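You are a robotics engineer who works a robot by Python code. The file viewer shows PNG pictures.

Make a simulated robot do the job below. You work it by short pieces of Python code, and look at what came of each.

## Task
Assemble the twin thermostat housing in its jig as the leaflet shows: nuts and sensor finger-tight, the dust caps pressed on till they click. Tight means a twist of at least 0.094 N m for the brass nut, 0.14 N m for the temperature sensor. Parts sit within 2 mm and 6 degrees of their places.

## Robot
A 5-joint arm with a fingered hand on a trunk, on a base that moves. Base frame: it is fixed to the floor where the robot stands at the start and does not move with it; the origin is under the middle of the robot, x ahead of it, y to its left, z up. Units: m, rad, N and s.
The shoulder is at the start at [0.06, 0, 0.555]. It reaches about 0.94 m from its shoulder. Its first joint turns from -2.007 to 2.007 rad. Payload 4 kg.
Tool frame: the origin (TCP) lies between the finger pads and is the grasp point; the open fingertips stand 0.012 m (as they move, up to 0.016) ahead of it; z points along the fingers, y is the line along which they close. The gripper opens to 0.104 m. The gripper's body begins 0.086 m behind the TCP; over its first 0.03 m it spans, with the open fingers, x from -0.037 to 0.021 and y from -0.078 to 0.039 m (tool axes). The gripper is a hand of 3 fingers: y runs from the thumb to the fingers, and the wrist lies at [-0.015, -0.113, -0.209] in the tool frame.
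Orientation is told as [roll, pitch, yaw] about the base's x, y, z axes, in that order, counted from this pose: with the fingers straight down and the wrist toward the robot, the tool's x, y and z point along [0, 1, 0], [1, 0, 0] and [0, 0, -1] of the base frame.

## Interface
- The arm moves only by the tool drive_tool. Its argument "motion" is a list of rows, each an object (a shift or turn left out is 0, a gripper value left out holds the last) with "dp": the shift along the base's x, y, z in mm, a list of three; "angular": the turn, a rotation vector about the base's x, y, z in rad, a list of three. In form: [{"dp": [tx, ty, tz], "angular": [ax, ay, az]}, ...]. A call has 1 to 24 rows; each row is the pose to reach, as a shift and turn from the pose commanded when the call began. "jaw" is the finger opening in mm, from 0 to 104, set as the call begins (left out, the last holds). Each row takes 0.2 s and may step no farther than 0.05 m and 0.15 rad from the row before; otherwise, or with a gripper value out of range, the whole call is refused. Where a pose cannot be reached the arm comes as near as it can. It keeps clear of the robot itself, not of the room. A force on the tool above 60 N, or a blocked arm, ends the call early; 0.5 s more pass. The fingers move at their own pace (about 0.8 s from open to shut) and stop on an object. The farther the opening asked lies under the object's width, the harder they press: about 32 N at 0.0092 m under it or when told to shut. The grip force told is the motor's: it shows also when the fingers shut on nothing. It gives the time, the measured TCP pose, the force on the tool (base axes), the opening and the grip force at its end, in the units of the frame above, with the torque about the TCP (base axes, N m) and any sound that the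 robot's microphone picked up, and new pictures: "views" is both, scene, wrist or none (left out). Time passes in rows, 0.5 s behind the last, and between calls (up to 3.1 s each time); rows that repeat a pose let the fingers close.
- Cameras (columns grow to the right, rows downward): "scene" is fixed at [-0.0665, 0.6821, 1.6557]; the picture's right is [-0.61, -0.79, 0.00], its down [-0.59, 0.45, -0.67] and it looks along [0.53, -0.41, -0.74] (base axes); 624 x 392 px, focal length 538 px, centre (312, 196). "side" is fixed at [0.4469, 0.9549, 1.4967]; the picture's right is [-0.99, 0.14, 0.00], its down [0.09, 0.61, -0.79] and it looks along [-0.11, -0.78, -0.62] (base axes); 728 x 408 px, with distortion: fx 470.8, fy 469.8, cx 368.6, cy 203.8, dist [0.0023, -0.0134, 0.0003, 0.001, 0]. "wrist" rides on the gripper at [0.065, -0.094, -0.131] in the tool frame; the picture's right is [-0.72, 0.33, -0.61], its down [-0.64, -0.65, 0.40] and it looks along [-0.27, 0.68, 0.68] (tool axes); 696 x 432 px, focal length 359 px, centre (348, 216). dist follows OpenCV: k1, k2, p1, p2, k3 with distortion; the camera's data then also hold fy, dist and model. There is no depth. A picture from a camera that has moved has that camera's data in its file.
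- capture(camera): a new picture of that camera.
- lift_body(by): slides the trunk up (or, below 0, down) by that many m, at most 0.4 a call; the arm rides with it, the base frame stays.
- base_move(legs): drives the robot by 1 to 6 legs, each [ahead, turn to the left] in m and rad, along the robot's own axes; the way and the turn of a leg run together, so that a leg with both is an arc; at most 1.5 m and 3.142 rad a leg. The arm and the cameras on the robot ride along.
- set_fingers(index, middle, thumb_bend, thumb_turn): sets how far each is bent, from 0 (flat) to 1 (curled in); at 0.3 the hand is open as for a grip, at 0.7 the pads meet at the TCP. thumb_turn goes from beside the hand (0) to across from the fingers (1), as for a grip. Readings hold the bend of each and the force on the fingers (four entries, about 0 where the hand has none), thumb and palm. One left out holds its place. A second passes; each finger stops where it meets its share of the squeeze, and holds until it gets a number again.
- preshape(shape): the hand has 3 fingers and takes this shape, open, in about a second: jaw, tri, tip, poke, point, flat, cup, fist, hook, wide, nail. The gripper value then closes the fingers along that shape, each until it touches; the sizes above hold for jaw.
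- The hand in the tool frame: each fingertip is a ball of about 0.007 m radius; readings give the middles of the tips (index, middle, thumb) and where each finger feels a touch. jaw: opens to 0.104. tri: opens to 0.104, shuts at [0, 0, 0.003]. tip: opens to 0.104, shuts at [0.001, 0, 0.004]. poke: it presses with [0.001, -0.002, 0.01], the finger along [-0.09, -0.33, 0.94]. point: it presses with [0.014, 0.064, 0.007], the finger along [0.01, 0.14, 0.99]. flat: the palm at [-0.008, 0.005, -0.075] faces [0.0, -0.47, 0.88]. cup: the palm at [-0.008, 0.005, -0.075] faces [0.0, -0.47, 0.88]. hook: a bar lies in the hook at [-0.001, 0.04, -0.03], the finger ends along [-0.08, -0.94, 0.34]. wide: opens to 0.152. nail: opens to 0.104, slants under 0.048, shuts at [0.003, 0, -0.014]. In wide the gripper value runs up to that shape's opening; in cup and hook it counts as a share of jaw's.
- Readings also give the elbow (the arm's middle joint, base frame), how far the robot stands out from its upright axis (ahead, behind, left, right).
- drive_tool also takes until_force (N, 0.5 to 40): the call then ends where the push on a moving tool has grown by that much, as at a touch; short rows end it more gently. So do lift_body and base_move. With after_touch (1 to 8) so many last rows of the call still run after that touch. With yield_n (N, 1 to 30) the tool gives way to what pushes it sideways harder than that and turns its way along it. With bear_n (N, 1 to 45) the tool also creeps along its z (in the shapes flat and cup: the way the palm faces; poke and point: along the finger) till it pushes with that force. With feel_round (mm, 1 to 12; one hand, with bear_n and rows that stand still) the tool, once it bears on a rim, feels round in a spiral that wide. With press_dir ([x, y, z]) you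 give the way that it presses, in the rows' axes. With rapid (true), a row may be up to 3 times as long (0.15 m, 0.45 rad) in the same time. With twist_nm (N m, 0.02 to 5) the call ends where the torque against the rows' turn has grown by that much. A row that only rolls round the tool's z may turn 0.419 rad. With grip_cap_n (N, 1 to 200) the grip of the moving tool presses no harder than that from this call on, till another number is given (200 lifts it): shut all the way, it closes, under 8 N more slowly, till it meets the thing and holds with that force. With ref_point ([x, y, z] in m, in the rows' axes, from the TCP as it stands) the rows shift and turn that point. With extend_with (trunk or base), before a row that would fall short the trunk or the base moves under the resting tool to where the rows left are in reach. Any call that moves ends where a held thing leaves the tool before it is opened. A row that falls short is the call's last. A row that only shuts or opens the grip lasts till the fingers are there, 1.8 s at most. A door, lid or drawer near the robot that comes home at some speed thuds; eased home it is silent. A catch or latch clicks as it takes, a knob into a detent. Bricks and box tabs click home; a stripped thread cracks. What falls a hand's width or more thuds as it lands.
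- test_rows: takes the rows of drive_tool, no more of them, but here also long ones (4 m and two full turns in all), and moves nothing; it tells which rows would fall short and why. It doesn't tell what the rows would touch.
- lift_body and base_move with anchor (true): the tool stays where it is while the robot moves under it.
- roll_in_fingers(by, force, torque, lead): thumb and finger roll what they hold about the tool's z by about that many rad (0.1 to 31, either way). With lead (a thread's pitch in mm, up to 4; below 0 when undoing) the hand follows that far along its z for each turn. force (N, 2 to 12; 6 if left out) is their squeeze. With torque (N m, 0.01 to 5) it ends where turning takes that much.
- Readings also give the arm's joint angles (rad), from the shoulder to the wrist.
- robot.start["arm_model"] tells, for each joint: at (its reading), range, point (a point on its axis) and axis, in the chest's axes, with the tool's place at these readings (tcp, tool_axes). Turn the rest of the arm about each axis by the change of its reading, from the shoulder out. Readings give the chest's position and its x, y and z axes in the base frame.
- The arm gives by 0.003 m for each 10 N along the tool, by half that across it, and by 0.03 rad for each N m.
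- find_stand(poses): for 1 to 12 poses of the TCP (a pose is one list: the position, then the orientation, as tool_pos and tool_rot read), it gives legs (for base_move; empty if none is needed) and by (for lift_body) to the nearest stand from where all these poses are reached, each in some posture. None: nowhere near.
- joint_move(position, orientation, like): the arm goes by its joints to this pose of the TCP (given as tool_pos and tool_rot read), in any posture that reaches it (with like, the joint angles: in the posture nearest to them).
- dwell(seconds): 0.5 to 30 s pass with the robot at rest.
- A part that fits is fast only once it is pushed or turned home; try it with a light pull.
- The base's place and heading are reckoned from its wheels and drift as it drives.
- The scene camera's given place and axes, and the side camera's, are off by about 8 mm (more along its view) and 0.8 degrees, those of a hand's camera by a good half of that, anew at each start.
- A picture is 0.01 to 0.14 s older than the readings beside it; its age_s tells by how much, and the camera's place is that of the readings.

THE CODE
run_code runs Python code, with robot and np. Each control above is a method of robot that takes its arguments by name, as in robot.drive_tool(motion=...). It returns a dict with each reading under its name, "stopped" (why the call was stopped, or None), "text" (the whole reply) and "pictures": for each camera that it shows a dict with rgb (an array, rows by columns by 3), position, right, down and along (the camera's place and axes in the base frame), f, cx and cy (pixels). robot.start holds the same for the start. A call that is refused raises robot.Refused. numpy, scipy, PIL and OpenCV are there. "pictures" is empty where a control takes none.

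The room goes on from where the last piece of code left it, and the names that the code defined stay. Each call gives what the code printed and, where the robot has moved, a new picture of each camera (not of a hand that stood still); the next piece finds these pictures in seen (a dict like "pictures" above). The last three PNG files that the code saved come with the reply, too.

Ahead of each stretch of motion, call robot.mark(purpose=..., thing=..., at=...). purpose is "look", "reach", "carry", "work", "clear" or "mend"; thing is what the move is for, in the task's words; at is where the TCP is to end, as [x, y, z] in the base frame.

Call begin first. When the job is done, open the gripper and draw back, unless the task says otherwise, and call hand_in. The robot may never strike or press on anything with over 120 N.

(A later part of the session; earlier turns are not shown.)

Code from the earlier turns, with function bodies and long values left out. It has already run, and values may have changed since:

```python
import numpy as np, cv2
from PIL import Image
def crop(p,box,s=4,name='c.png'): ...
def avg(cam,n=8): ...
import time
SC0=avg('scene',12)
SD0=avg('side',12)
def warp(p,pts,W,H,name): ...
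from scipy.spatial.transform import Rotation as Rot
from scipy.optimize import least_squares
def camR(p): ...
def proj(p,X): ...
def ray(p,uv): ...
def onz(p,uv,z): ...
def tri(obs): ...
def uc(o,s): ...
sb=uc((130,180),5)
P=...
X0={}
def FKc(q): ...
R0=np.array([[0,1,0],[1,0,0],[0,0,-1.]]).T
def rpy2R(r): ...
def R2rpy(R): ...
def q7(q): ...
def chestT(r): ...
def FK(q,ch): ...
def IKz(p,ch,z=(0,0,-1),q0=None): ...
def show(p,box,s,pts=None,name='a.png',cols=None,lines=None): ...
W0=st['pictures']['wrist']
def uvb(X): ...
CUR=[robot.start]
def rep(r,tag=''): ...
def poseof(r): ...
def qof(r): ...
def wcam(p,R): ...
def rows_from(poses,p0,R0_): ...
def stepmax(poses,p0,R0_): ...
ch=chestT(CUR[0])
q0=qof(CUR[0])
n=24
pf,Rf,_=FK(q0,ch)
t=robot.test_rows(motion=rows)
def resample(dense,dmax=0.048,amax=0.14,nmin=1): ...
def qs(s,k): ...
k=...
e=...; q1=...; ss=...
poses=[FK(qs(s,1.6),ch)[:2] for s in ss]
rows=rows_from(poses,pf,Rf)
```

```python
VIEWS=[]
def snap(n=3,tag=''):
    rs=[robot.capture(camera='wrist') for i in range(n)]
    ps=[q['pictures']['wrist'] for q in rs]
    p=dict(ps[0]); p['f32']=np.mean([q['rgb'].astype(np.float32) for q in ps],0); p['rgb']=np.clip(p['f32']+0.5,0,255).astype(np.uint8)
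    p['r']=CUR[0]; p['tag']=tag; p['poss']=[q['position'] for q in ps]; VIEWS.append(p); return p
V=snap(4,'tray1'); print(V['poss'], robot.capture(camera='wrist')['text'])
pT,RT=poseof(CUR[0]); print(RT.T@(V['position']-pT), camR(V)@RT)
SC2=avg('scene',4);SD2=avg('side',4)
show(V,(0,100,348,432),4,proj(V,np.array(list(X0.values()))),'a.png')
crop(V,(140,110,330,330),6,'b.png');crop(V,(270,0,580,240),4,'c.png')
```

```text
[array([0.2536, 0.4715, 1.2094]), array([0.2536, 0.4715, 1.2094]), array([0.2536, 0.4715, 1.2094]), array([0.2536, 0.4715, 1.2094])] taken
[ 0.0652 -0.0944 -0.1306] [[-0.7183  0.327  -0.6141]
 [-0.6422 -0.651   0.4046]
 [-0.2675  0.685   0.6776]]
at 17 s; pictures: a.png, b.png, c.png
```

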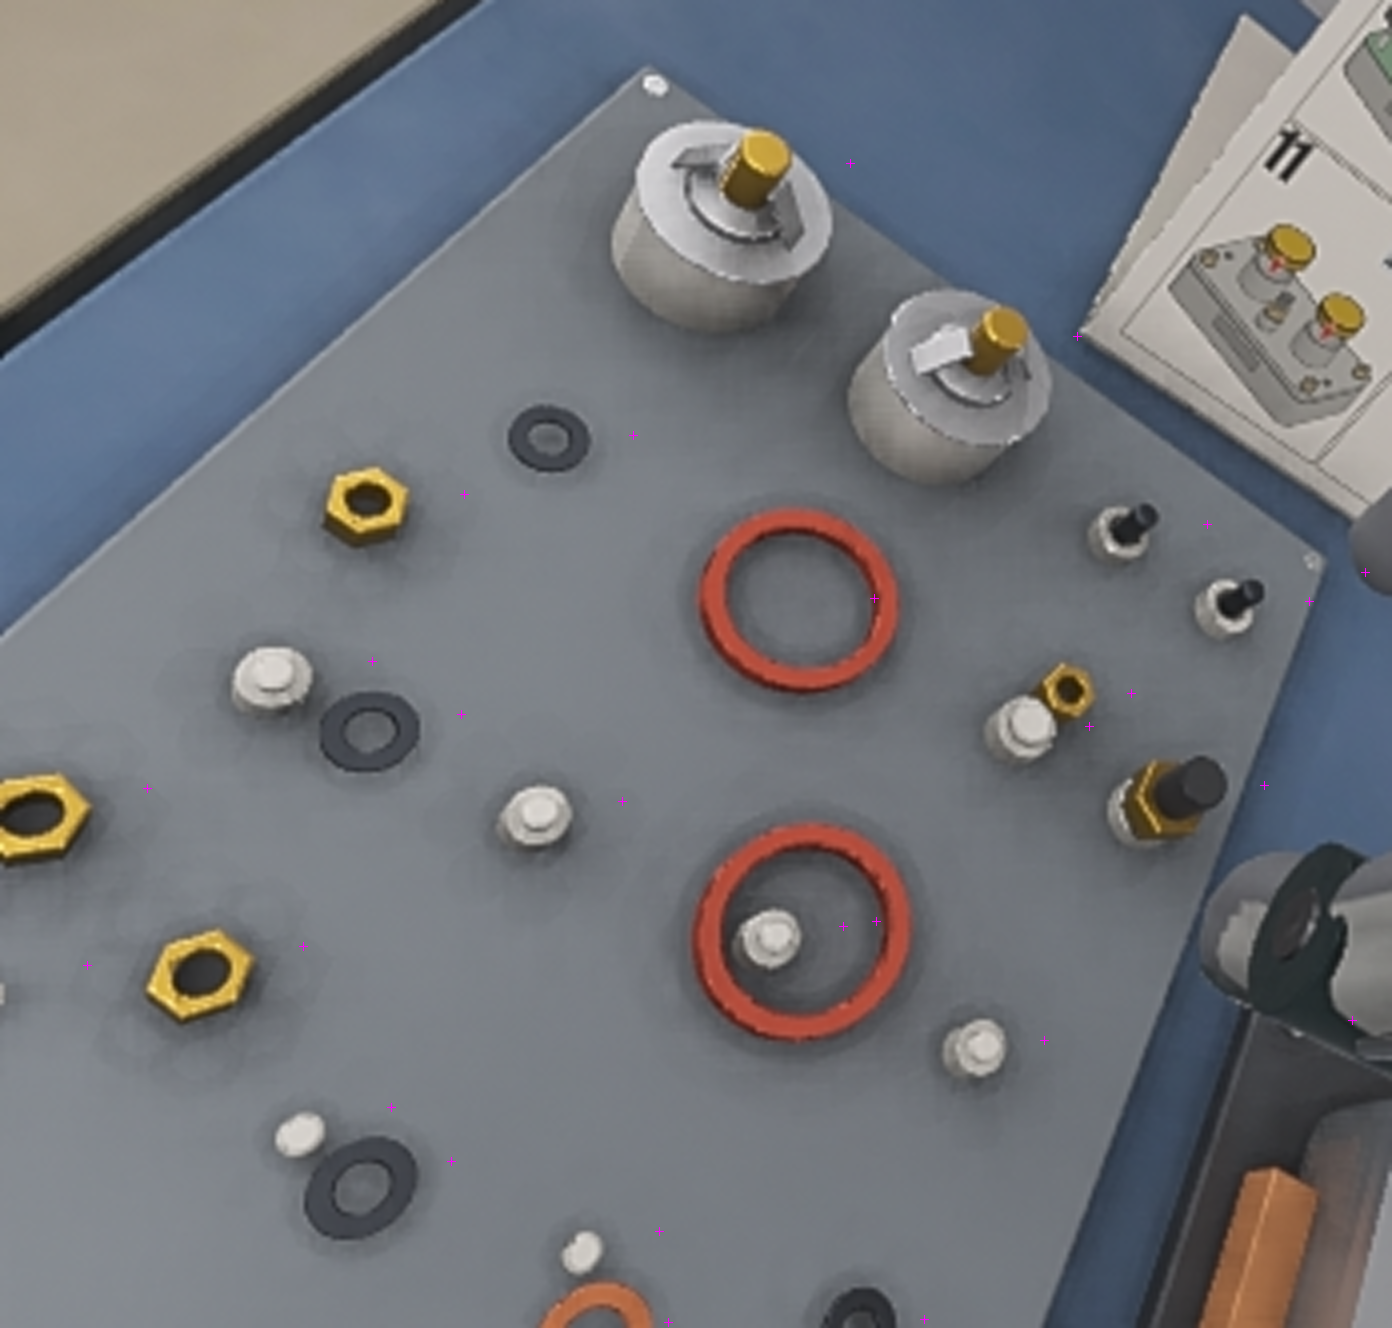

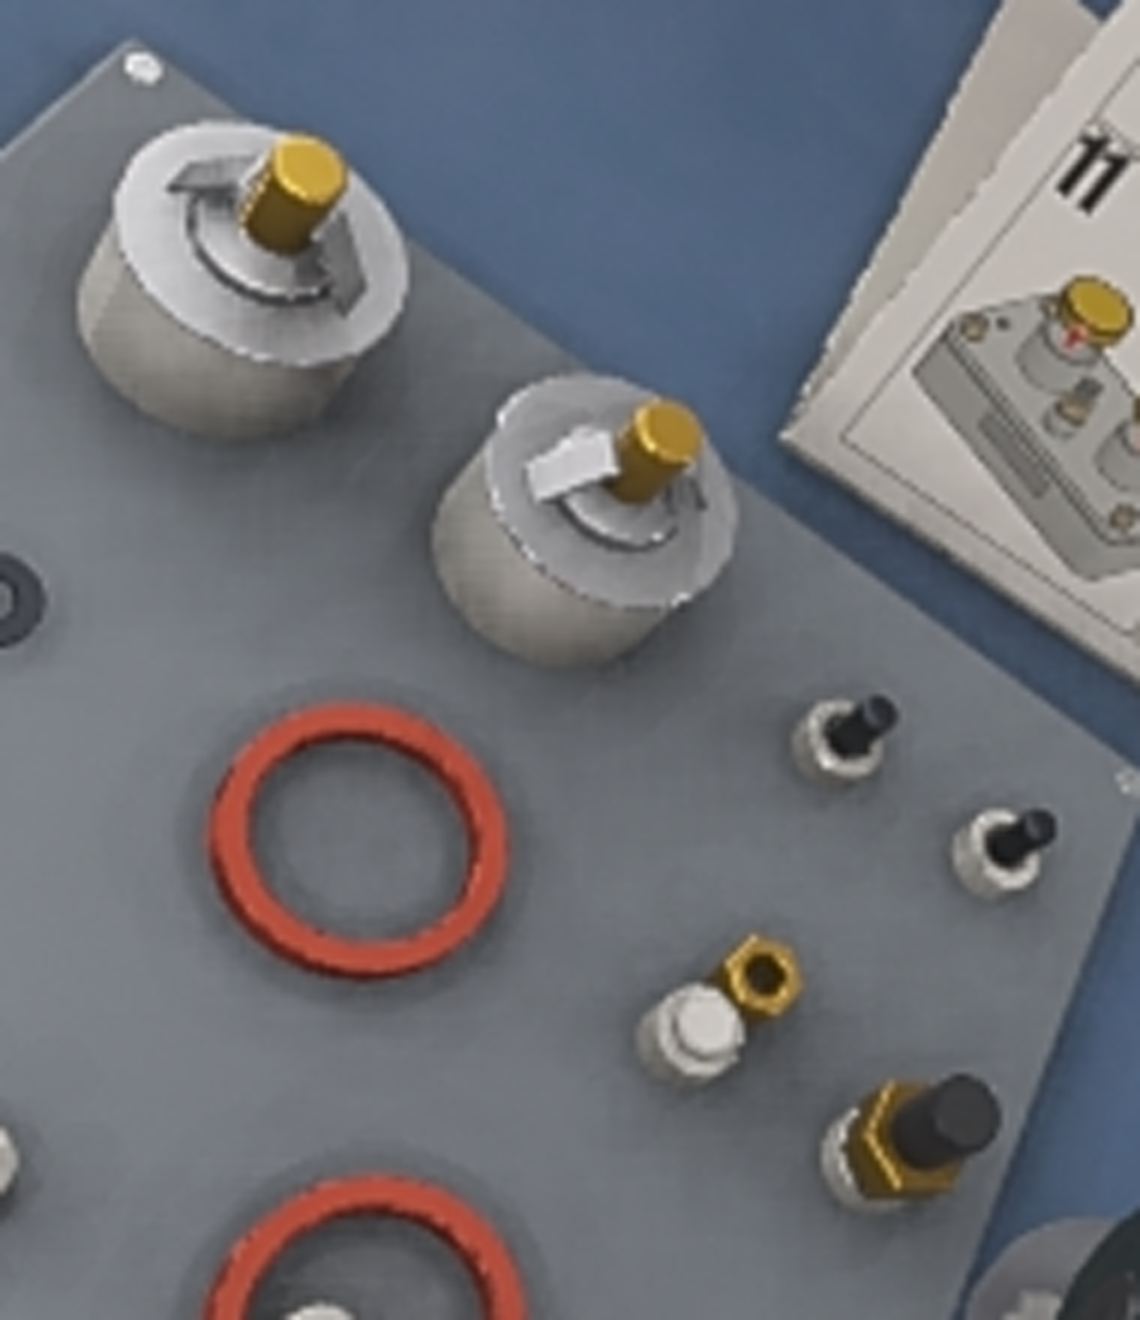

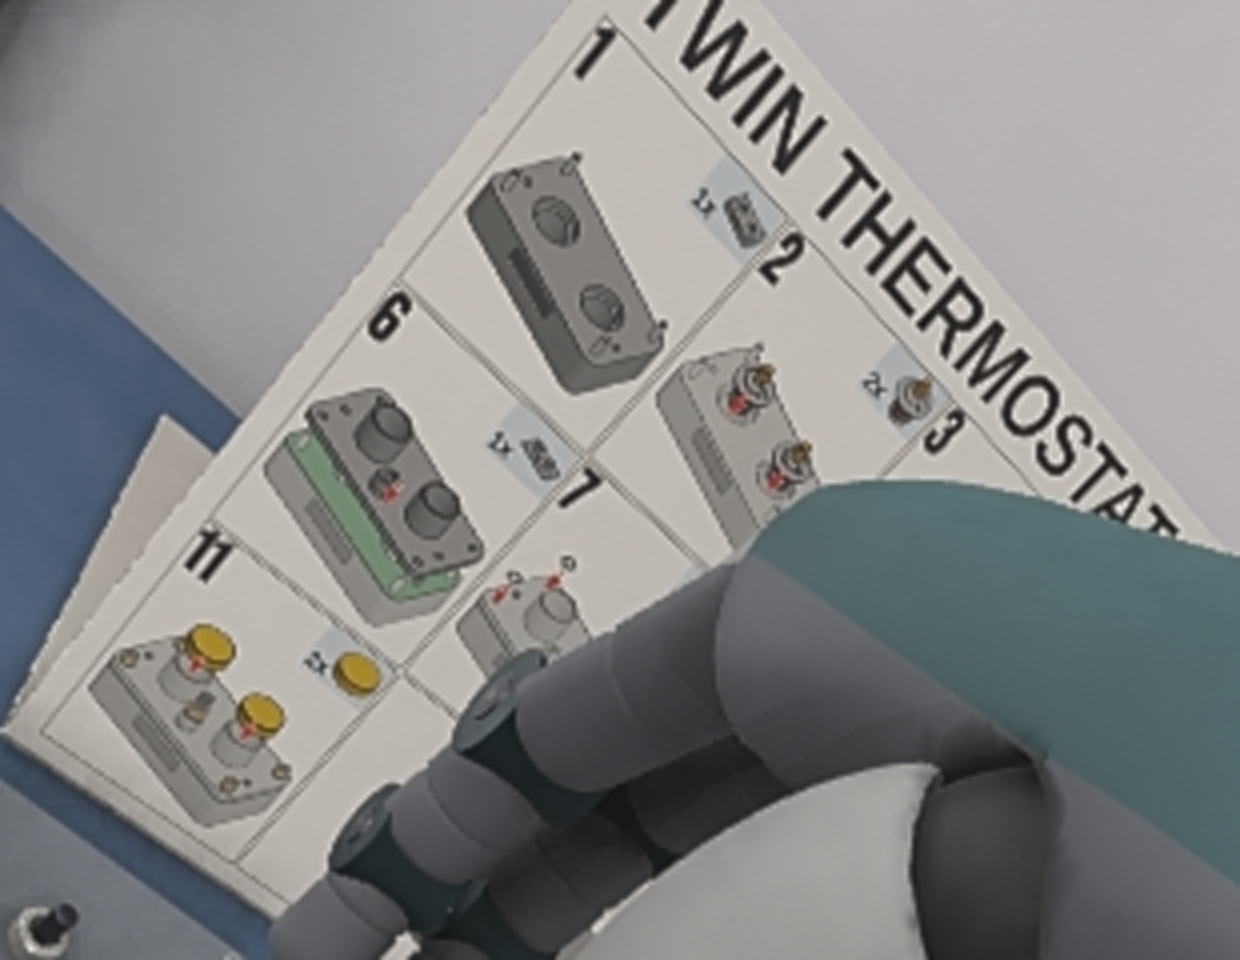

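```python
wa=uc((0,100),4)
OBS={}  # name -> list of (view, uv)
for k,(a,b) in P.items(): OBS[k]=[('scene',a),('side',b)]
OBS['t1d']=[('scene',sb(63,481))]
w0={'t1d':(655,85),'t1a':(1311,561),'th2top':(765,152),'th1top':(1004,328),'w1':(549,438),'n1':(368,500),'or1':(799,596),'or2':(803,929),'pE':(273,667),'w2':(369,731),'pD':(539,808),'n3':(201,972),'n2':(32,813),
'q2':(301,1134),'w3':(361,1187),'q1':(583,1250),'pB':(984,1042),'pC':(774,935),'pA':(1031,718),'n4':(1069,689),'senstop':(1203,782),'dw2top':(1145,516),'dw1top':(1252,592)}
for k,uv in w0.items(): OBS[k].append((0,wa(*uv)))
OBS['capL'].append((0,(515.5,365.5)));OBS['capR'].append((0,(548.5,391.5)))
def corr(p,d,frame=None):
    q=dict(p); R=camR(p)
    if frame=='cam':
        q['position']=p['position']+R.T@d[:3]; R=Rot.from_rotvec(d[3:]).as_matrix()@R
    else:
        q['position']=p['position']+d[:3]; R=R@Rot.from_rotvec(d[3:]).as_matrix().T
    q['right'],q['down'],q['along']=R; return q
def BA(OBS,X,nv,extra=None,sp=0.0005,sr=0.002):
    names=[k for k in OBS if len(OBS[k])>=2]
    def unpack(x):
        od=x[18:21]
        def fix(p,d):
            q=corr(p,d); Rz=Rot.from_rotvec([0,0,od[2]]).as_matrix(); q['position']=Rz@q['position']+[od[0],od[1],0]
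            for a in('right','down','along'): q[a]=Rz@q[a]
            return q
        C={'scene':fix(SC0,x[0:6]),'side':fix(SD0,x[6:12])}
        for i in range(nv): C[i]=corr(corr(VIEWS[i],x[21+6*i:27+6*i]),x[12:18],'cam')
        return C,dict(zip(names,x[21+6*nv:].reshape(-1,3)))
    def f(x):
        C,XX=unpack(x); res=[]
        for c in C:
            L=[(XX[k],uv) for k in names for v,uv in OBS[k] if v==c]
            if L: res.append(((proj(C[c],np.array([a for a,b in L]))-np.array([b for a,b in L]))/0.4).ravel())
        res+= [x[0:12]/np.tile([.008]*3+[.012]*3,2), x[12:18]/np.array([.004]*3+[.007]*3), x[18:21]/np.array([.02,.02,.03]), x[21:21+6*nv]/np.tile([sp]*3+[sr]*3,nv)]
        for grp in [('t1a','t1b','t1c','t1d'),('w1','w2','w3'),('n1','n2','n3','n4'),('dhL','dhR','boreL','boreR'),('t2a','t2b','t2c','t2d')]:
            z=np.array([XX[k][2] for k in grp if k in XX]); res.append((z-z.mean())/0.0003)
        if extra: res.append(extra(x,C,XX))
        return np.concatenate(res)
    x0=np.r_[np.zeros(21+6*nv),np.array([X[k] for k in names]).ravel()]
    s=least_squares(f,x0,loss='soft_l1',x_scale=0.001); C,XX=unpack(s.x); return s,C,XX
X0['t1d']=np.array([0.52,0.6,0.868])
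s,C,X1=BA(OBS,X0,1); print(s.cost,s.x[:27])
for k in X1: print(k,X1[k],[np.round(proj(C[v],X1[k])[0]-uv,1) for v,uv in OBS[k] if v==0])
```

```text
22.92035191916126 [-0.0021  0.0006 -0.0015  0.0069  0.002   0.0007  0.0021 -0.0005 -0.0011 -0.0052 -0.004   0.004   0.0004 -0.0002 -0.0004 -0.0028 -0.0092 -0.0003 -0.
  0.001   0.0204  0.     -0.      0.     -0.0001 -0.0005 -0.0001]
t1a [0.5664 0.384  0.8644] [array([-0. , -0.1])]
t1b [0.2891 0.3186 0.8644] []
t1c [0.2344 0.547  0.8645] []
th1top [0.498  0.499  0.9166] [array([ 0.2, -0.1])]
th2top [0.482  0.5661 0.917 ] [array([0.2, 0. ])]
or1 [0.4313 0.4836 0.8689] [array([0.2, 0.1])]
or2 [0.3747 0.4276 0.8684] [array([ 0.2, -0.1])]
dw1top [0.5229 0.3977 0.8843] [array([ 0., -0.])]
dw2top [0.5133 0.4363 0.8852] [array([ 0.1, -0. ])]
senstop [0.4561 0.38   0.8982] [array([ 0.1, -0.1])]
w1 [0.4182 0.549  0.8655] [array([-0.1, -0.1])]
w2 [0.3481 0.5198 0.8655] [array([ 0. , -0.1])]
w3 [0.292  0.4557 0.8655] [array([ 0.1, -0. ])]
w4 [0.3242 0.3626 0.867 ] []
cu [0.2956 0.4045 0.8658] []
n1 [0.3775 0.5563 0.8743] [array([-0., -0.])]
n2 [0.3022 0.5411 0.8744] [array([ 0.1, -0. ])]
n3 [0.3001 0.5024 0.8744] [array([ 0., -0.])]
n4 [0.4626 0.4186 0.8743] [array([ 0., -0.])]
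studFL [0.4237 0.2783 0.9273] []
studNL [0.3494 0.26   0.9259] []
studFR [0.4649 0.1066 0.9262] []
studNR [0.3903 0.0884 0.9252] []
dhL [0.3783 0.2647 0.9055] []
dhR [0.4187 0.0952 0.9055] []
boreL [0.3964 0.2265 0.9055] []
boreR [0.4175 0.1378 0.9055] []
jigFL [0.4437 0.3111 0.8699] []
jigNL [0.3166 0.2813 0.8701] []
capL [ 0.6672 -0.0031  0.8781] [array([0.1, 0. ])]
capR [ 0.689  -0.1016  0.8768] [array([-0.1, -0.1])]
covL [ 0.5725 -0.0376  0.9151] []
covR [ 0.5922 -0.1249  0.9152] []
covboss [ 0.6096 -0.0753  0.9003] []
covFL [0.5996 0.0123 0.8839] []
covNL [ 0.5244 -0.0059  0.8834] []
covdL [0.5704 0.0061 0.8843] []
covNR [ 0.5658 -0.1765  0.8825] []
gFL [ 0.4646 -0.019   0.8783] []
gdL [ 0.4189 -0.0309  0.8768] []
gFR [ 0.5057 -0.1901  0.8777] []
gdR [ 0.4597 -0.2007  0.8774] []
gNR [ 0.4306 -0.2072  0.878 ] []
gR [ 0.4588 -0.1588  0.8773] []
t2a [0.696  0.0602 0.8625] []
t2b [ 0.7483 -0.1596  0.8625] []
t2c [ 0.3593 -0.0195  0.8625] []
t2d [ 0.4122 -0.2397  0.8625] []
pA [0.4465 0.4217 0.8766] [array([-0.5,  0.3])]
pB [0.3803 0.3799 0.8749] [array([-0.2,  0.1])]
pC [0.3677 0.4324 0.8737] [array([-0.1, -0.1])]
pD [0.3554 0.4857 0.8738] [array([-0.1,  0.2])]
pE [0.3426 0.5387 0.8747] [array([-0.1,  0.3])]
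q1 [0.3052 0.4176 0.8666] [array([-0.1, -0. ])]
q2 [0.2924 0.4701 0.8662] [array([-0.1, -0.1])]
q3 [0.2796 0.5233 0.8673] []
q4 [0.3169 0.3656 0.8662] []
t1d [0.5115 0.6128 0.8645] [array([-0.1,  0.1])]
at 17 s; pictures: none, as the robot has not moved
```

```python
CH=[chestT(CUR[0])]
def shoulder(): c=CH[0]; return c[0]+c[1]@np.array([0.06,0,0])
def Rdown(p):
    d=np.array(p)[:2]-shoulder()[:2]; yaw=np.arctan2(d[1],d[0])-np.arcsin(0.015/np.linalg.norm(d))
    return Rot.from_rotvec([0,0,yaw]).as_matrix()@R0
CMD=[np.array([0.3564,0.4202,1.079])]; CMD.append(Rdown(CMD[0]))
def smoothpath(pts,rad=0.03):
    pts=[np.array(p,float) for p in pts]; out=[pts[0]]
    for i in range(1,len(pts)-1):
        a,b,c=pts[i-1:i+2]; la,lc=np.linalg.norm(a-b),np.linalg.norm(c-b)
        if la<1e-6 or lc<1e-6: continue
        ra=min(rad,la*.5); rc=min(rad*1.5,lc*.5); A=b+(a-b)/la*ra; Cc=b+(c-b)/lc*rc
        for t in np.linspace(0,1,12): out.append((1-t)**2*A+2*t*(1-t)*b+t*t*Cc)
    out.append(pts[-1]); return np.array(out)
def sample(dense,vmax=0.04,v0=0.012,v1=0.010,acc=0.012):
    s=np.r_[0,np.cumsum(np.linalg.norm(np.diff(dense,axis=0),axis=1))]; L=s[-1]
    if L<1e-7: return [dense[-1]]
    g=np.linspace(0,L,400); v=np.minimum(vmax,np.minimum(np.sqrt(v0**2+2*acc*g),np.sqrt(v1**2+2*acc*(L-g))))
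    T=np.r_[0,np.cumsum(np.diff(g)/v[1:])]; n=max(1,int(np.ceil(T[-1]-1e-6))); gs=np.interp(np.linspace(0,T[-1],n+1)[1:],T,g)
    return [np.array([np.interp(x,s,dense[:,i]) for i in range(3)]) for x in gs]
def drive(poses,tag='',**kw):
    r=robot.drive_tool(motion=rows_from(poses,CMD[0],CMD[1]),**kw); r['cmd']=poses[-1]; rep(r,tag)
    if r['stopped'] or 'bear_n' in kw or 'yield_n' in kw:
        CMD[0]=np.array(r['tool_pos']); CMD[1]=ORI[0](CMD[0])
    else: CMD[0],CMD[1]=poses[-1]
    return r
ORI=[Rdown]
def go(*pts,tag='',hold=0,rad=0.03,vmax=0.04,v0=0.012,v1=0.010,acc=0.012,**kw):
    ps=sample(smoothpath([CMD[0]]+list(pts),rad),vmax,v0,v1,acc); ps+= [ps[-1]]*hold
    return drive([(p,ORI[0](p)) for p in ps],tag,**kw)
def up(dz): return CMD[0]+np.array([0,0,dz])
Z=np.array([0,0,1.])
robot.mark(purpose='reach',thing='thermostat',at=[0.498,0.499,0.912])
r=go(X1['th1top']+[0,0,0.03],tag='hover th1',jaw=34); print(CMD[0],R2rpy(CMD[1]),r['fingertips'])
V=snap(3,'th1'); pT,RT=poseof(r); print(RT.T@(V['position']-pT), camR(V)@RT); pj,Rj,_=FK(qof(r),chestT(r)); print(pj,R2rpy(Rj))
HE=s.x[12:18].copy()
def cal(V): return corr(V,HE,'cam')
show(V,(100,60,460,432),3.5,proj(cal(V),np.array(list(X1.values()))),'a.png')
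```

```text
hover th1 | clock=19.0 pos=[0.4973, 0.4954, 0.9491] rot=[-0.005, -0.004, 0.239] force=[0.2, -0.1, 0.2] torque=[0.01, 0.02, -0.01] gap=0.0318 grip=0.0  
    joints allow a turn about the tool's z of: [0.0, 0.0]
[0.498  0.499  0.9466] [0.     0.     0.2384] [[0.0059, 0.0241, 0.0039], [-0.0106, 0.025, 0.0036], [-0.0001, -0.025, 0.0033]]
[ 0.0649 -0.0954 -0.1313] [[-0.7199  0.327  -0.6122]
 [-0.641  -0.6515  0.4058]
 [-0.2661  0.6846  0.6787]]
[0.4964 0.4967 0.95  ] [-0.003  -0.0039  0.2394]
at 19 s; pictures: scene, wrist, side, a.png
```

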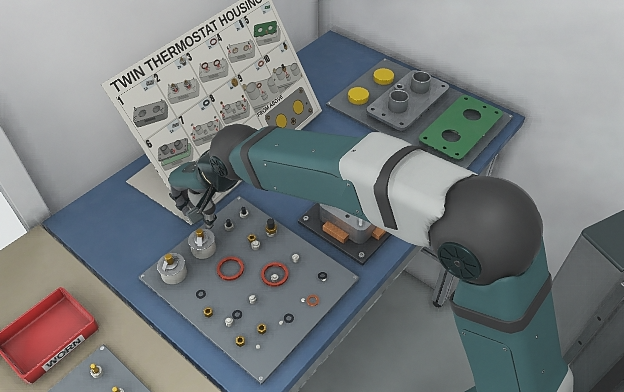

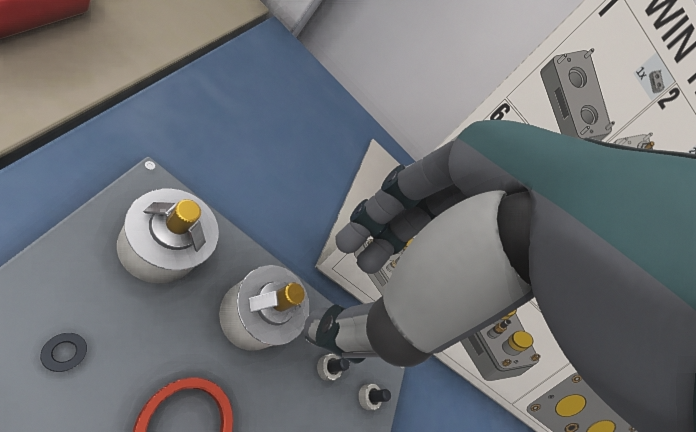

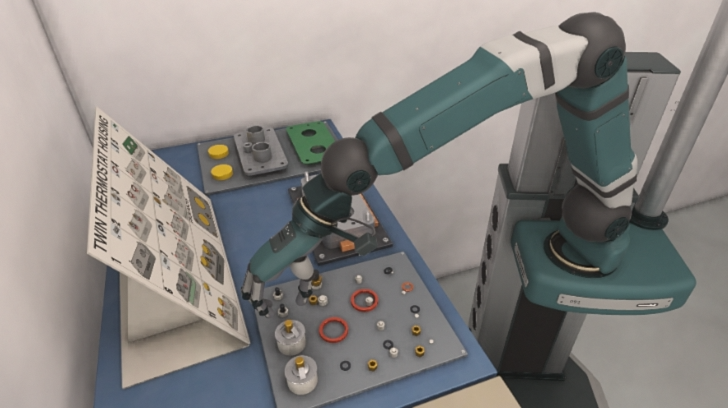

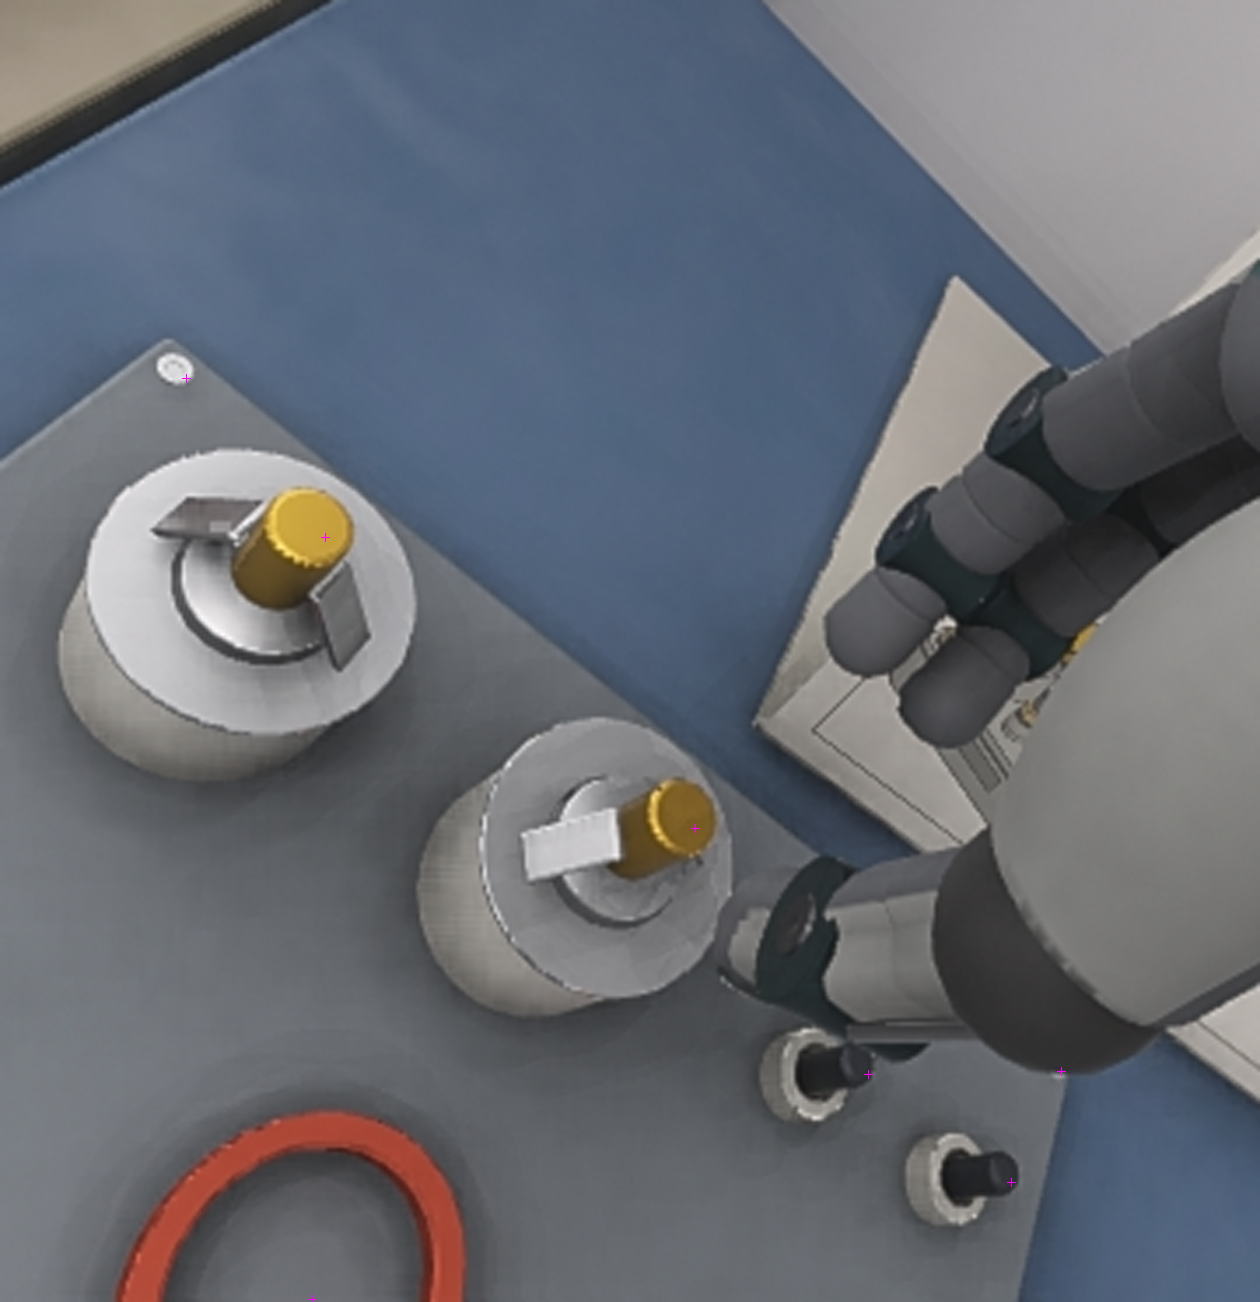

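```python
import re,ast
def cmd_tips(dp=(0,0,0),ang=(0,0,0)):
    t=robot.test_rows(motion=[dict(dp=list(map(float,dp)),angular=list(map(float,ang)))])['text']
    return np.array(ast.literal_eval(re.search(r'\(base frame\): (\[\[.*\]\])',t).group(1))),t
t0=time.time(); T,t=cmd_tips(); print(t,time.time()-t0)
L=[cmd_tips((d,d,d))[0]-d*1e-3 for d in (-0.4,-0.2,0,0.2,0.4)]
Tm=np.mean(L,0); print(Tm)
print(Tm-np.array(CUR[0]['fingertips'])@CMD[1].T, CMD[0])
print(robot.capture(camera='wrist').keys())
print(seen['wrist']['position'],V['position'])
for uv in [(1,0,0),(5,0,0),(0,0,0.02)]: print(cmd_tips((0,0,0),np.array(uv)*(0.01 if uv[2]==0 else 1))[1][:150])
```

```text
every row is in reach
fingertips at the last pose, as now bent (base frame): [[0.52, 0.509, 0.944], [0.524, 0.492, 0.944], [0.473, 0.491, 0.945]] 0.18158626556396484
[[0.5196 0.5088 0.9438]
 [0.5236 0.4924 0.9438]
 [0.4734 0.4914 0.9448]]
[[0.4976 0.4974 0.9477]
 [0.4968 0.4968 0.9474]
 [0.4977 0.4974 0.9481]] [0.498  0.499  0.9466]
dict_keys(['stopped', 'text', 'taken', 'pictures'])
[0.3886 0.5364 1.0797] [0.3886 0.5364 1.0797]
every row is in reach
fingertips at the last pose, as now bent (base frame): [[0.52, 0.509, 0.944], [0.524, 0.492, 0.944], [0.473, 0.491, 0.945]]
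every row is in reach
fingertips at the last pose, as now bent (base frame): [[0.52, 0.509, 0.944], [0.524, 0.493, 0.944], [0.473, 0.492, 0.944]]
every row is in reach
fingertips at the last pose, as now bent (base frame): [[0.519, 0.509, 0.944], [0.524, 0.493, 0.944], [0.473, 0.491, 0.945]]
at 19 s; pictures: scene, wrist, side
```

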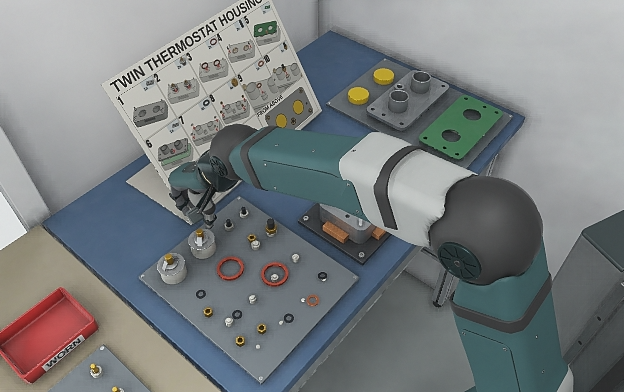

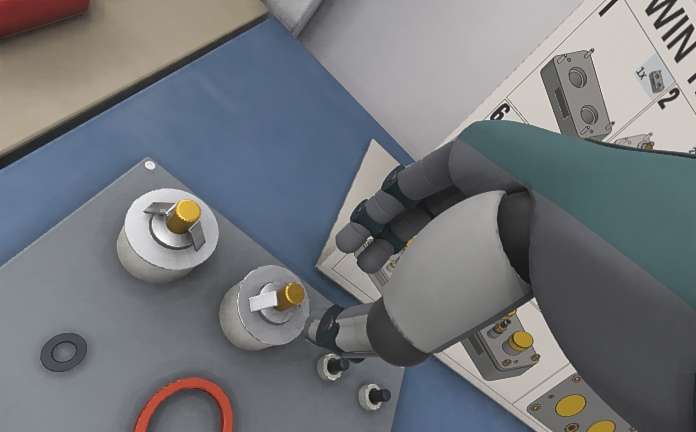

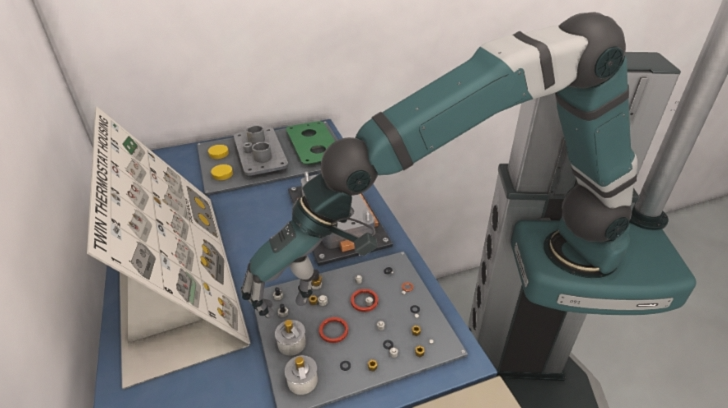

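```python
from scipy.ndimage import map_coordinates, gaussian_filter1d
def F32(V): 
    if 'f32' not in V: V['f32']=V['rgb'].astype(np.float32)
    return V['f32']
def edgepts(V,uv,nrm,w,sign=None,minG=4):
    im=F32(V); t=np.arange(-w-1,w+1.01,0.25); Q=uv[:,None,:]+nrm[:,None,:]*t[None,:,None]
    pr=np.stack([map_coordinates(im[...,c],[Q[...,1]-.5,Q[...,0]-.5],order=1,mode='nearest') for c in range(3)],-1)
    g=gaussian_filter1d(pr,2.0,axis=1,order=1,mode='nearest')*4
    G=np.linalg.norm(g,axis=-1)/np.sqrt(3) if sign is None else np.maximum(0,g@(np.array(sign,float)/np.linalg.norm(sign)))/np.sqrt(3)
    Wt=G*np.exp(-.5*(t/(w*0.9))**2); ismax=np.zeros_like(G,bool); ismax[:,1:-1]=(G[:,1:-1]>=G[:,:-2])&(G[:,1:-1]>G[:,2:]); Wt=Wt*ismax*(abs(t)<=w)
    i=np.clip(Wt.argmax(1),1,len(t)-2); k=np.arange(len(i)); a,b,c=G[k,i-1],G[k,i],G[k,i+1]
    tt=t[i]+0.25*np.clip(0.5*(a-c)/np.minimum(a-2*b+c,-1e-9),-1,1)
    H,W=im.shape[:2]; ok=(Wt.max(1)>0)&(b>minG)&(uv[:,0]>2)&(uv[:,0]<W-2)&(uv[:,1]>2)&(uv[:,1]<H-2)
    return uv+nrm*tt[:,None],ok
def circ(X,r,n=72,a=None,N=None):
    a=np.linspace(0,2*np.pi,n) if a is None else a
    if N is None: e1,e2=np.array([1.,0,0]),np.array([0,1.,0])
    else: e1=np.cross([0,1,0],N);e1/=np.linalg.norm(e1);e2=np.cross(N,e1)
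    return np.array(X)+r*(np.cos(a)[:,None]*e1+np.sin(a)[:,None]*e2)
def rays(V,uv):
    if 'dist' in V: return np.array([ray(V,u) for u in uv])
    d=np.c_[(uv[:,0]-V['cx'])/V['f'],(uv[:,1]-V['cy'])/V['f'],np.ones(len(uv))]@camR(V); return d/np.linalg.norm(d,axis=1)[:,None]
def fitcirc(V,X,r,arcs=((0,360),),sign=None,ws=(3,2,1.5),fixr=False,minG=4):
    # arcs in degrees, 0 = side far from the camera
    X=np.array(X,float); d=X-V['position']; a0=np.arctan2(d[1],d[0])
    a=a0+np.radians(np.concatenate([np.arange(x,y,4.) for x,y in arcs]))
    for w in ws:
        uv=proj(V,circ(X,r,a=a)); tg=proj(V,circ(X,r,a=a+.01))-uv; n=np.c_[tg[:,1],-tg[:,0]]; n/=np.linalg.norm(n,axis=1)[:,None]
        n*=np.sign(((uv-proj(V,X))*n).sum(1))[:,None]
        E,ok=edgepts(V,uv,n,w,sign,minG); E=E[ok]; D=rays(V,E); Q=V['position']+D*((X[2]-V['position'][2])/D[:,2])[:,None]
        f=lambda x:(np.linalg.norm(Q[:,:2]-x[:2]*1e-3,axis=1)*1e3-(r*1e3 if fixr else x[2]))
        so=least_squares(f,[X[0]*1e3,X[1]*1e3,r*1e3],loss='cauchy',f_scale=0.15); X[:2]=so.x[:2]*1e-3; r=r if fixr else so.x[2]*1e-3
    return dict(X=X,r=r,uv=proj(V,X)[0],E=E,mad=np.median(abs(so.fun)),n=len(E),k=r/np.linalg.norm(X-V['position']))
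def fitball(V,uv,rp,arc,ws=(4,2,1.5),sign=None):
    c=rays(V,np.array([uv],float))[0]; al=rp/V['f']*(c@V['along'])**1.5; 
    for w in ws:
        e1=V['right']-c*(c@V['right']);e1/=np.linalg.norm(e1);e2=np.cross(c,e1); a=np.radians(np.arange(arc[0],arc[1],3.))
        pts=proj(V,V['position']+np.cos(al)*c+np.sin(al)*(np.cos(a)[:,None]*e1+np.sin(a)[:,None]*e2)); n=pts-proj(V,V['position']+c); n/=np.linalg.norm(n,axis=1)[:,None]
        E,ok=edgepts(V,pts,n,w,sign,2); E=E[ok]; D=rays(V,E)
        def f(x): cc=c+x[0]*e1+x[1]*e2; cc/=np.linalg.norm(cc); return (np.arccos(D@cc)-x[2])*V['f']
        so=least_squares(f,[0,0,al],loss='cauchy',f_scale=.3,x_scale=.001); c=c+so.x[0]*e1+so.x[1]*e2; c/=np.linalg.norm(c); al=so.x[2]
    return dict(uv=proj(V,V['position']+c)[0],al=al,E=E,mad=np.median(abs(so.fun)))
def showE(V,box,s,fits,name='a.png',lines=None,pts=None):
    c=show(V,box,s,pts,name,lines=lines)
    for f in fits:
        for u,v in f['E']: cv2.circle(c,(int(round((u-box[0])*s-.5)),int(round((v-box[1])*s-.5))),1,(0,255,255),-1)
        cv2.drawMarker(c,(int(round((f['uv'][0]-box[0])*s-.5)),int(round((f['uv'][1]-box[1])*s-.5))),(255,0,0),cv2.MARKER_CROSS,7,1)
    Image.fromarray(c).save(name)
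w1=uc((100,60),3.5)
for k,uv in {'t1d':(175,368),'th2top':(310,526),'th1top':(682,817),'dw2top':(855,1065),'dw1top':(1000,1173)}.items(): OBS[k].append((1,w1(*uv)))
V1=cal(VIEWS[1])
fw=fitcirc(V1,onz(V1,(64,352),0.8655),0.0082,ws=(4,3,2)); print(fw['X'],fw['r'],fw['mad'])
OBS['w1'].append((1,fw['uv']))
b=[fitball(W0,(366,198),10,(110,270)),fitball(W0,(388,219),11,(20,220)),fitball(W0,(290,408),21,(150,280))]
b1=[fitball(VIEWS[1],(348.5,240),13,(10,250)),fitball(VIEWS[1],(371,259),14,(20,230)),fitball(VIEWS[1],(320,327),15,(150,290))]
b0=[fitball(VIEWS[0],(350,236),13,(10,250)),fitball(VIEWS[0],(373,256),14,(20,230)),fitball(VIEWS[0],(317,330),16,(130,290))]
for bb in (b,b0,b1): print([(np.round(x['uv'],1),round(x['al'],4),round(x['mad'],2)) for x in bb])
showE(W0,(250,170,420,432),4,b,'a.png');showE(VIEWS[1],(280,200,420,360),6,b1,'b.png');showE(VIEWS[0],(280,200,420,360),6,b0,'c.png')
```

```text
[0.4179 0.5513 0.8655] 0.008429512206886515 0.044860988360940546
[(array([368.9, 199.3]), np.float64(0.0331), np.float64(0.1)), (array([387.6, 218. ]), np.float64(0.0322), np.float64(0.18)), (array([291. , 407.3]), np.float64(0.0549), np.float64(0.17))]
[(array([350.6, 236.6]), np.float64(0.0362), np.float64(0.16)), (array([372.5, 256. ]), np.float64(0.037), np.float64(0.2)), (array([319.3, 330.7]), np.float64(0.0453), np.float64(0.25))]
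[(array([348.7, 240.5]), np.float64(0.0365), np.float64(0.18)), (array([370.5, 260.3]), np.float64(0.037), np.float64(0.22)), (array([324.8, 329. ]), np.float64(0.0552), np.float64(0.2))]
at 19 s; pictures: a.png, b.png, c.png
```

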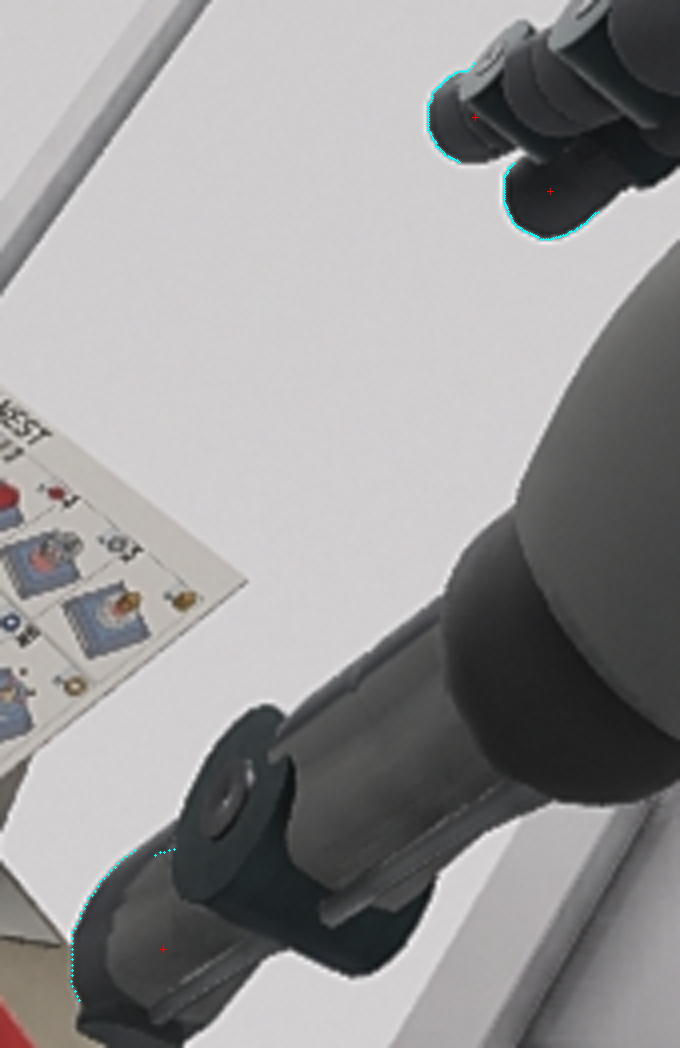

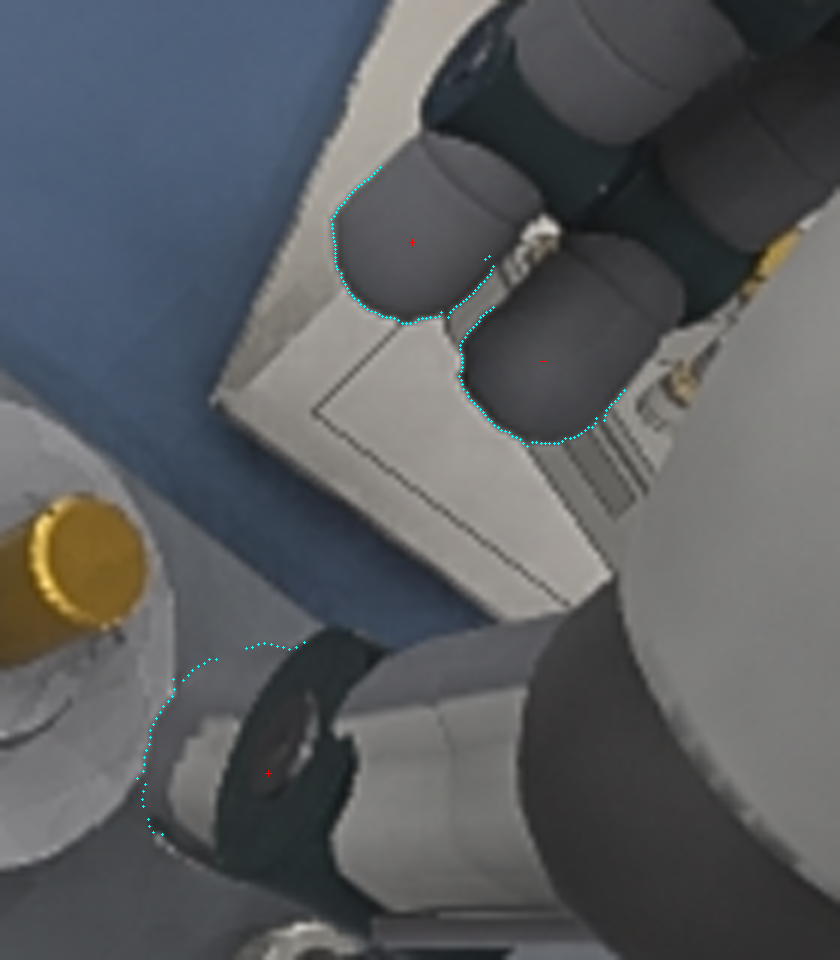

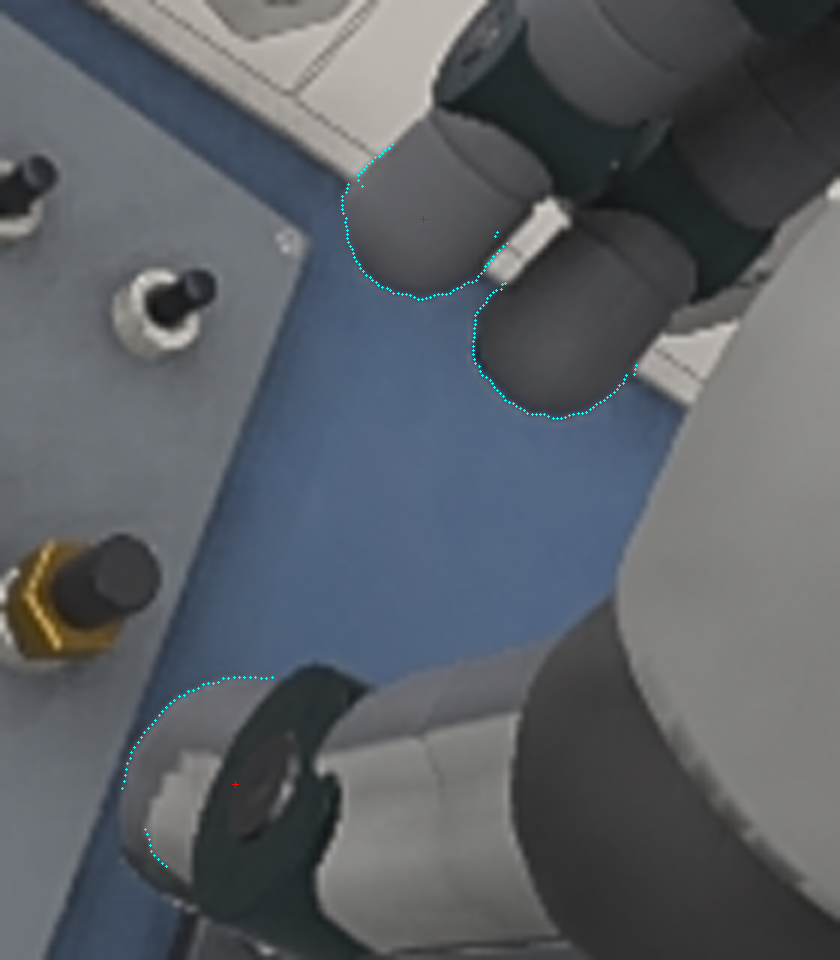

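```python
def camintool(V,r):
    p,R=poseof(r); return R.T@(V['position']-p), camR(V)@R
cs=[camintool(W0,robot.start)]+[camintool(v,v['r']) for v in VIEWS]
CAMp=np.mean([c[0] for c in cs],0); u_,s_,vt=np.linalg.svd(np.mean([c[1] for c in cs],0)); CAMR=u_@vt; print(CAMp,CAMR)
NOM=dict(position=CAMp,right=CAMR[0],down=CAMR[1],along=CAMR[2],f=359.,cx=348.,cy=216.)
TIPOBS=[(robot.start['fingertips'][i],b[i]['uv']) for i in range(3)]+[(VIEWS[0]['r']['fingertips'][i],b0[i]['uv']) for i in range(2)]+[(VIEWS[1]['r']['fingertips'][i],b1[i]['uv']) for i in range(2)]
TIPOBS+=[(VIEWS[0]['r']['fingertips'][2],np.array([321.0,332.5])),(VIEWS[1]['r']['fingertips'][2],np.array([322.8,326.5]))]
def extra(x,C,XX):
    c=corr(NOM,x[12:18],'cam'); return ((proj(c,np.array([t for t,u in TIPOBS]))-np.array([u for t,u in TIPOBS]))/1.0).ravel()
s,C,X1=BA(OBS,X1,2,extra,sp=0.0006,sr=0.002); print(s.cost,s.x[:33]); HE=s.x[12:18].copy(); print(extra(s.x,C,X1))
cov=np.linalg.inv(s.jac.T@s.jac); print(np.sqrt(np.diag(cov))[12:18])
for k in X1:
    if any(v==1 for v,uv in OBS[k]): print(k,X1[k],[np.round(proj(C[v],X1[k])[0]-uv,1) for v,uv in OBS[k]])
CT=corr(NOM,HE,'cam')
def toolof(c): # tool pose from a calibrated camera
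    R=camR(c).T@camR(CT); return c['position']-R@CT['position'],R
print(toolof(C[1])[0],R2rpy(toolof(C[1])[1]))
fs=[]
for k in ('th1top','th2top'):
    for z in (0.892,0.894,0.896,0.898):
        f=fitcirc(C[1],np.r_[X1[k][:2],z],0.0215,ws=(4,3,2)); print(k,z,f['X'],round(f['r'],4),round(f['mad'],2))
    fs.append(f)
showE(C[1],(100,170,340,370),5,fs,'a.png')
```

```text
[ 0.0655 -0.0949 -0.1308] [[-0.7188  0.3263 -0.6139]
 [-0.6412 -0.6525  0.4039]
 [-0.2688  0.684   0.6782]]
30.46661642882465 [-0.0036 -0.0004 -0.0024  0.0089  0.0029  0.001   0.0036  0.0005 -0.0033 -0.0037 -0.0029  0.0037 -0.0028  0.0033  0.0008 -0.0053 -0.0062  0.0018 -0.0002
  0.0005  0.0256 -0.0001  0.0003  0.      0.0005 -0.0003  0.0009  0.0001 -0.0003  0.     -0.0007 -0.0003 -0.0005]
[-0.657   2.1661 -0.423  -0.1786 -0.4582 -0.9743  0.1232 -0.3798  0.0932  0.3272  0.4434 -0.1796  1.4627 -2.1327 -0.8443  0.7616  0.7014  0.8316]
[0.0007 0.001  0.0011 0.0046 0.0036 0.0039]
th1top [0.4963 0.5007 0.9106] [array([ 0.1, -0.1]), array([0.2, 0.4]), array([ 0.2, -0.2]), array([-0. ,  0.1])]
th2top [0.4798 0.568  0.9111] [array([-0.1,  0. ]), array([0.2, 0.1]), array([ 0.1, -0. ]), array([0., 0.])]
dw1top [0.5217 0.399  0.878 ] [array([0. , 0.2]), array([-0.1, -0.2]), array([ 0., -0.]), array([-0., -0.])]
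dw2top [0.5119 0.4378 0.8788] [array([-0. ,  0.3]), array([0. , 0.1]), array([ 0., -0.]), array([ 0.1, -0. ])]
w1 [0.4157 0.5505 0.8593] [array([0.1, 0.1]), array([-0. , -0.2]), array([-0.,  0.]), array([-0. , -0.1])]
t1d [0.5095 0.6154 0.8581] [array([-0.2, -0.2]), array([-0.,  0.]), array([-0. ,  0.1])]
[0.4971 0.4948 0.9495] [-0.0032 -0.0045  0.2399]
th1top 0.892 [0.4947 0.5013 0.892 ] 0.0229 0.13
th1top 0.894 [0.4935 0.5017 0.894 ] 0.0227 0.14
th1top 0.896 [0.4923 0.502  0.896 ] 0.0224 0.13
th1top 0.898 [0.4957 0.499  0.898 ] 0.021 0.47
th2top 0.892 [0.4786 0.5675 0.892 ] 0.0228 0.08
th2top 0.894 [0.4776 0.5672 0.894 ] 0.0226 0.07
th2top 0.896 [0.4766 0.5668 0.896 ] 0.0223 0.07
th2top 0.898 [0.4756 0.5665 0.898 ] 0.0221 0.07
at 19 s; pictures: a.png
```

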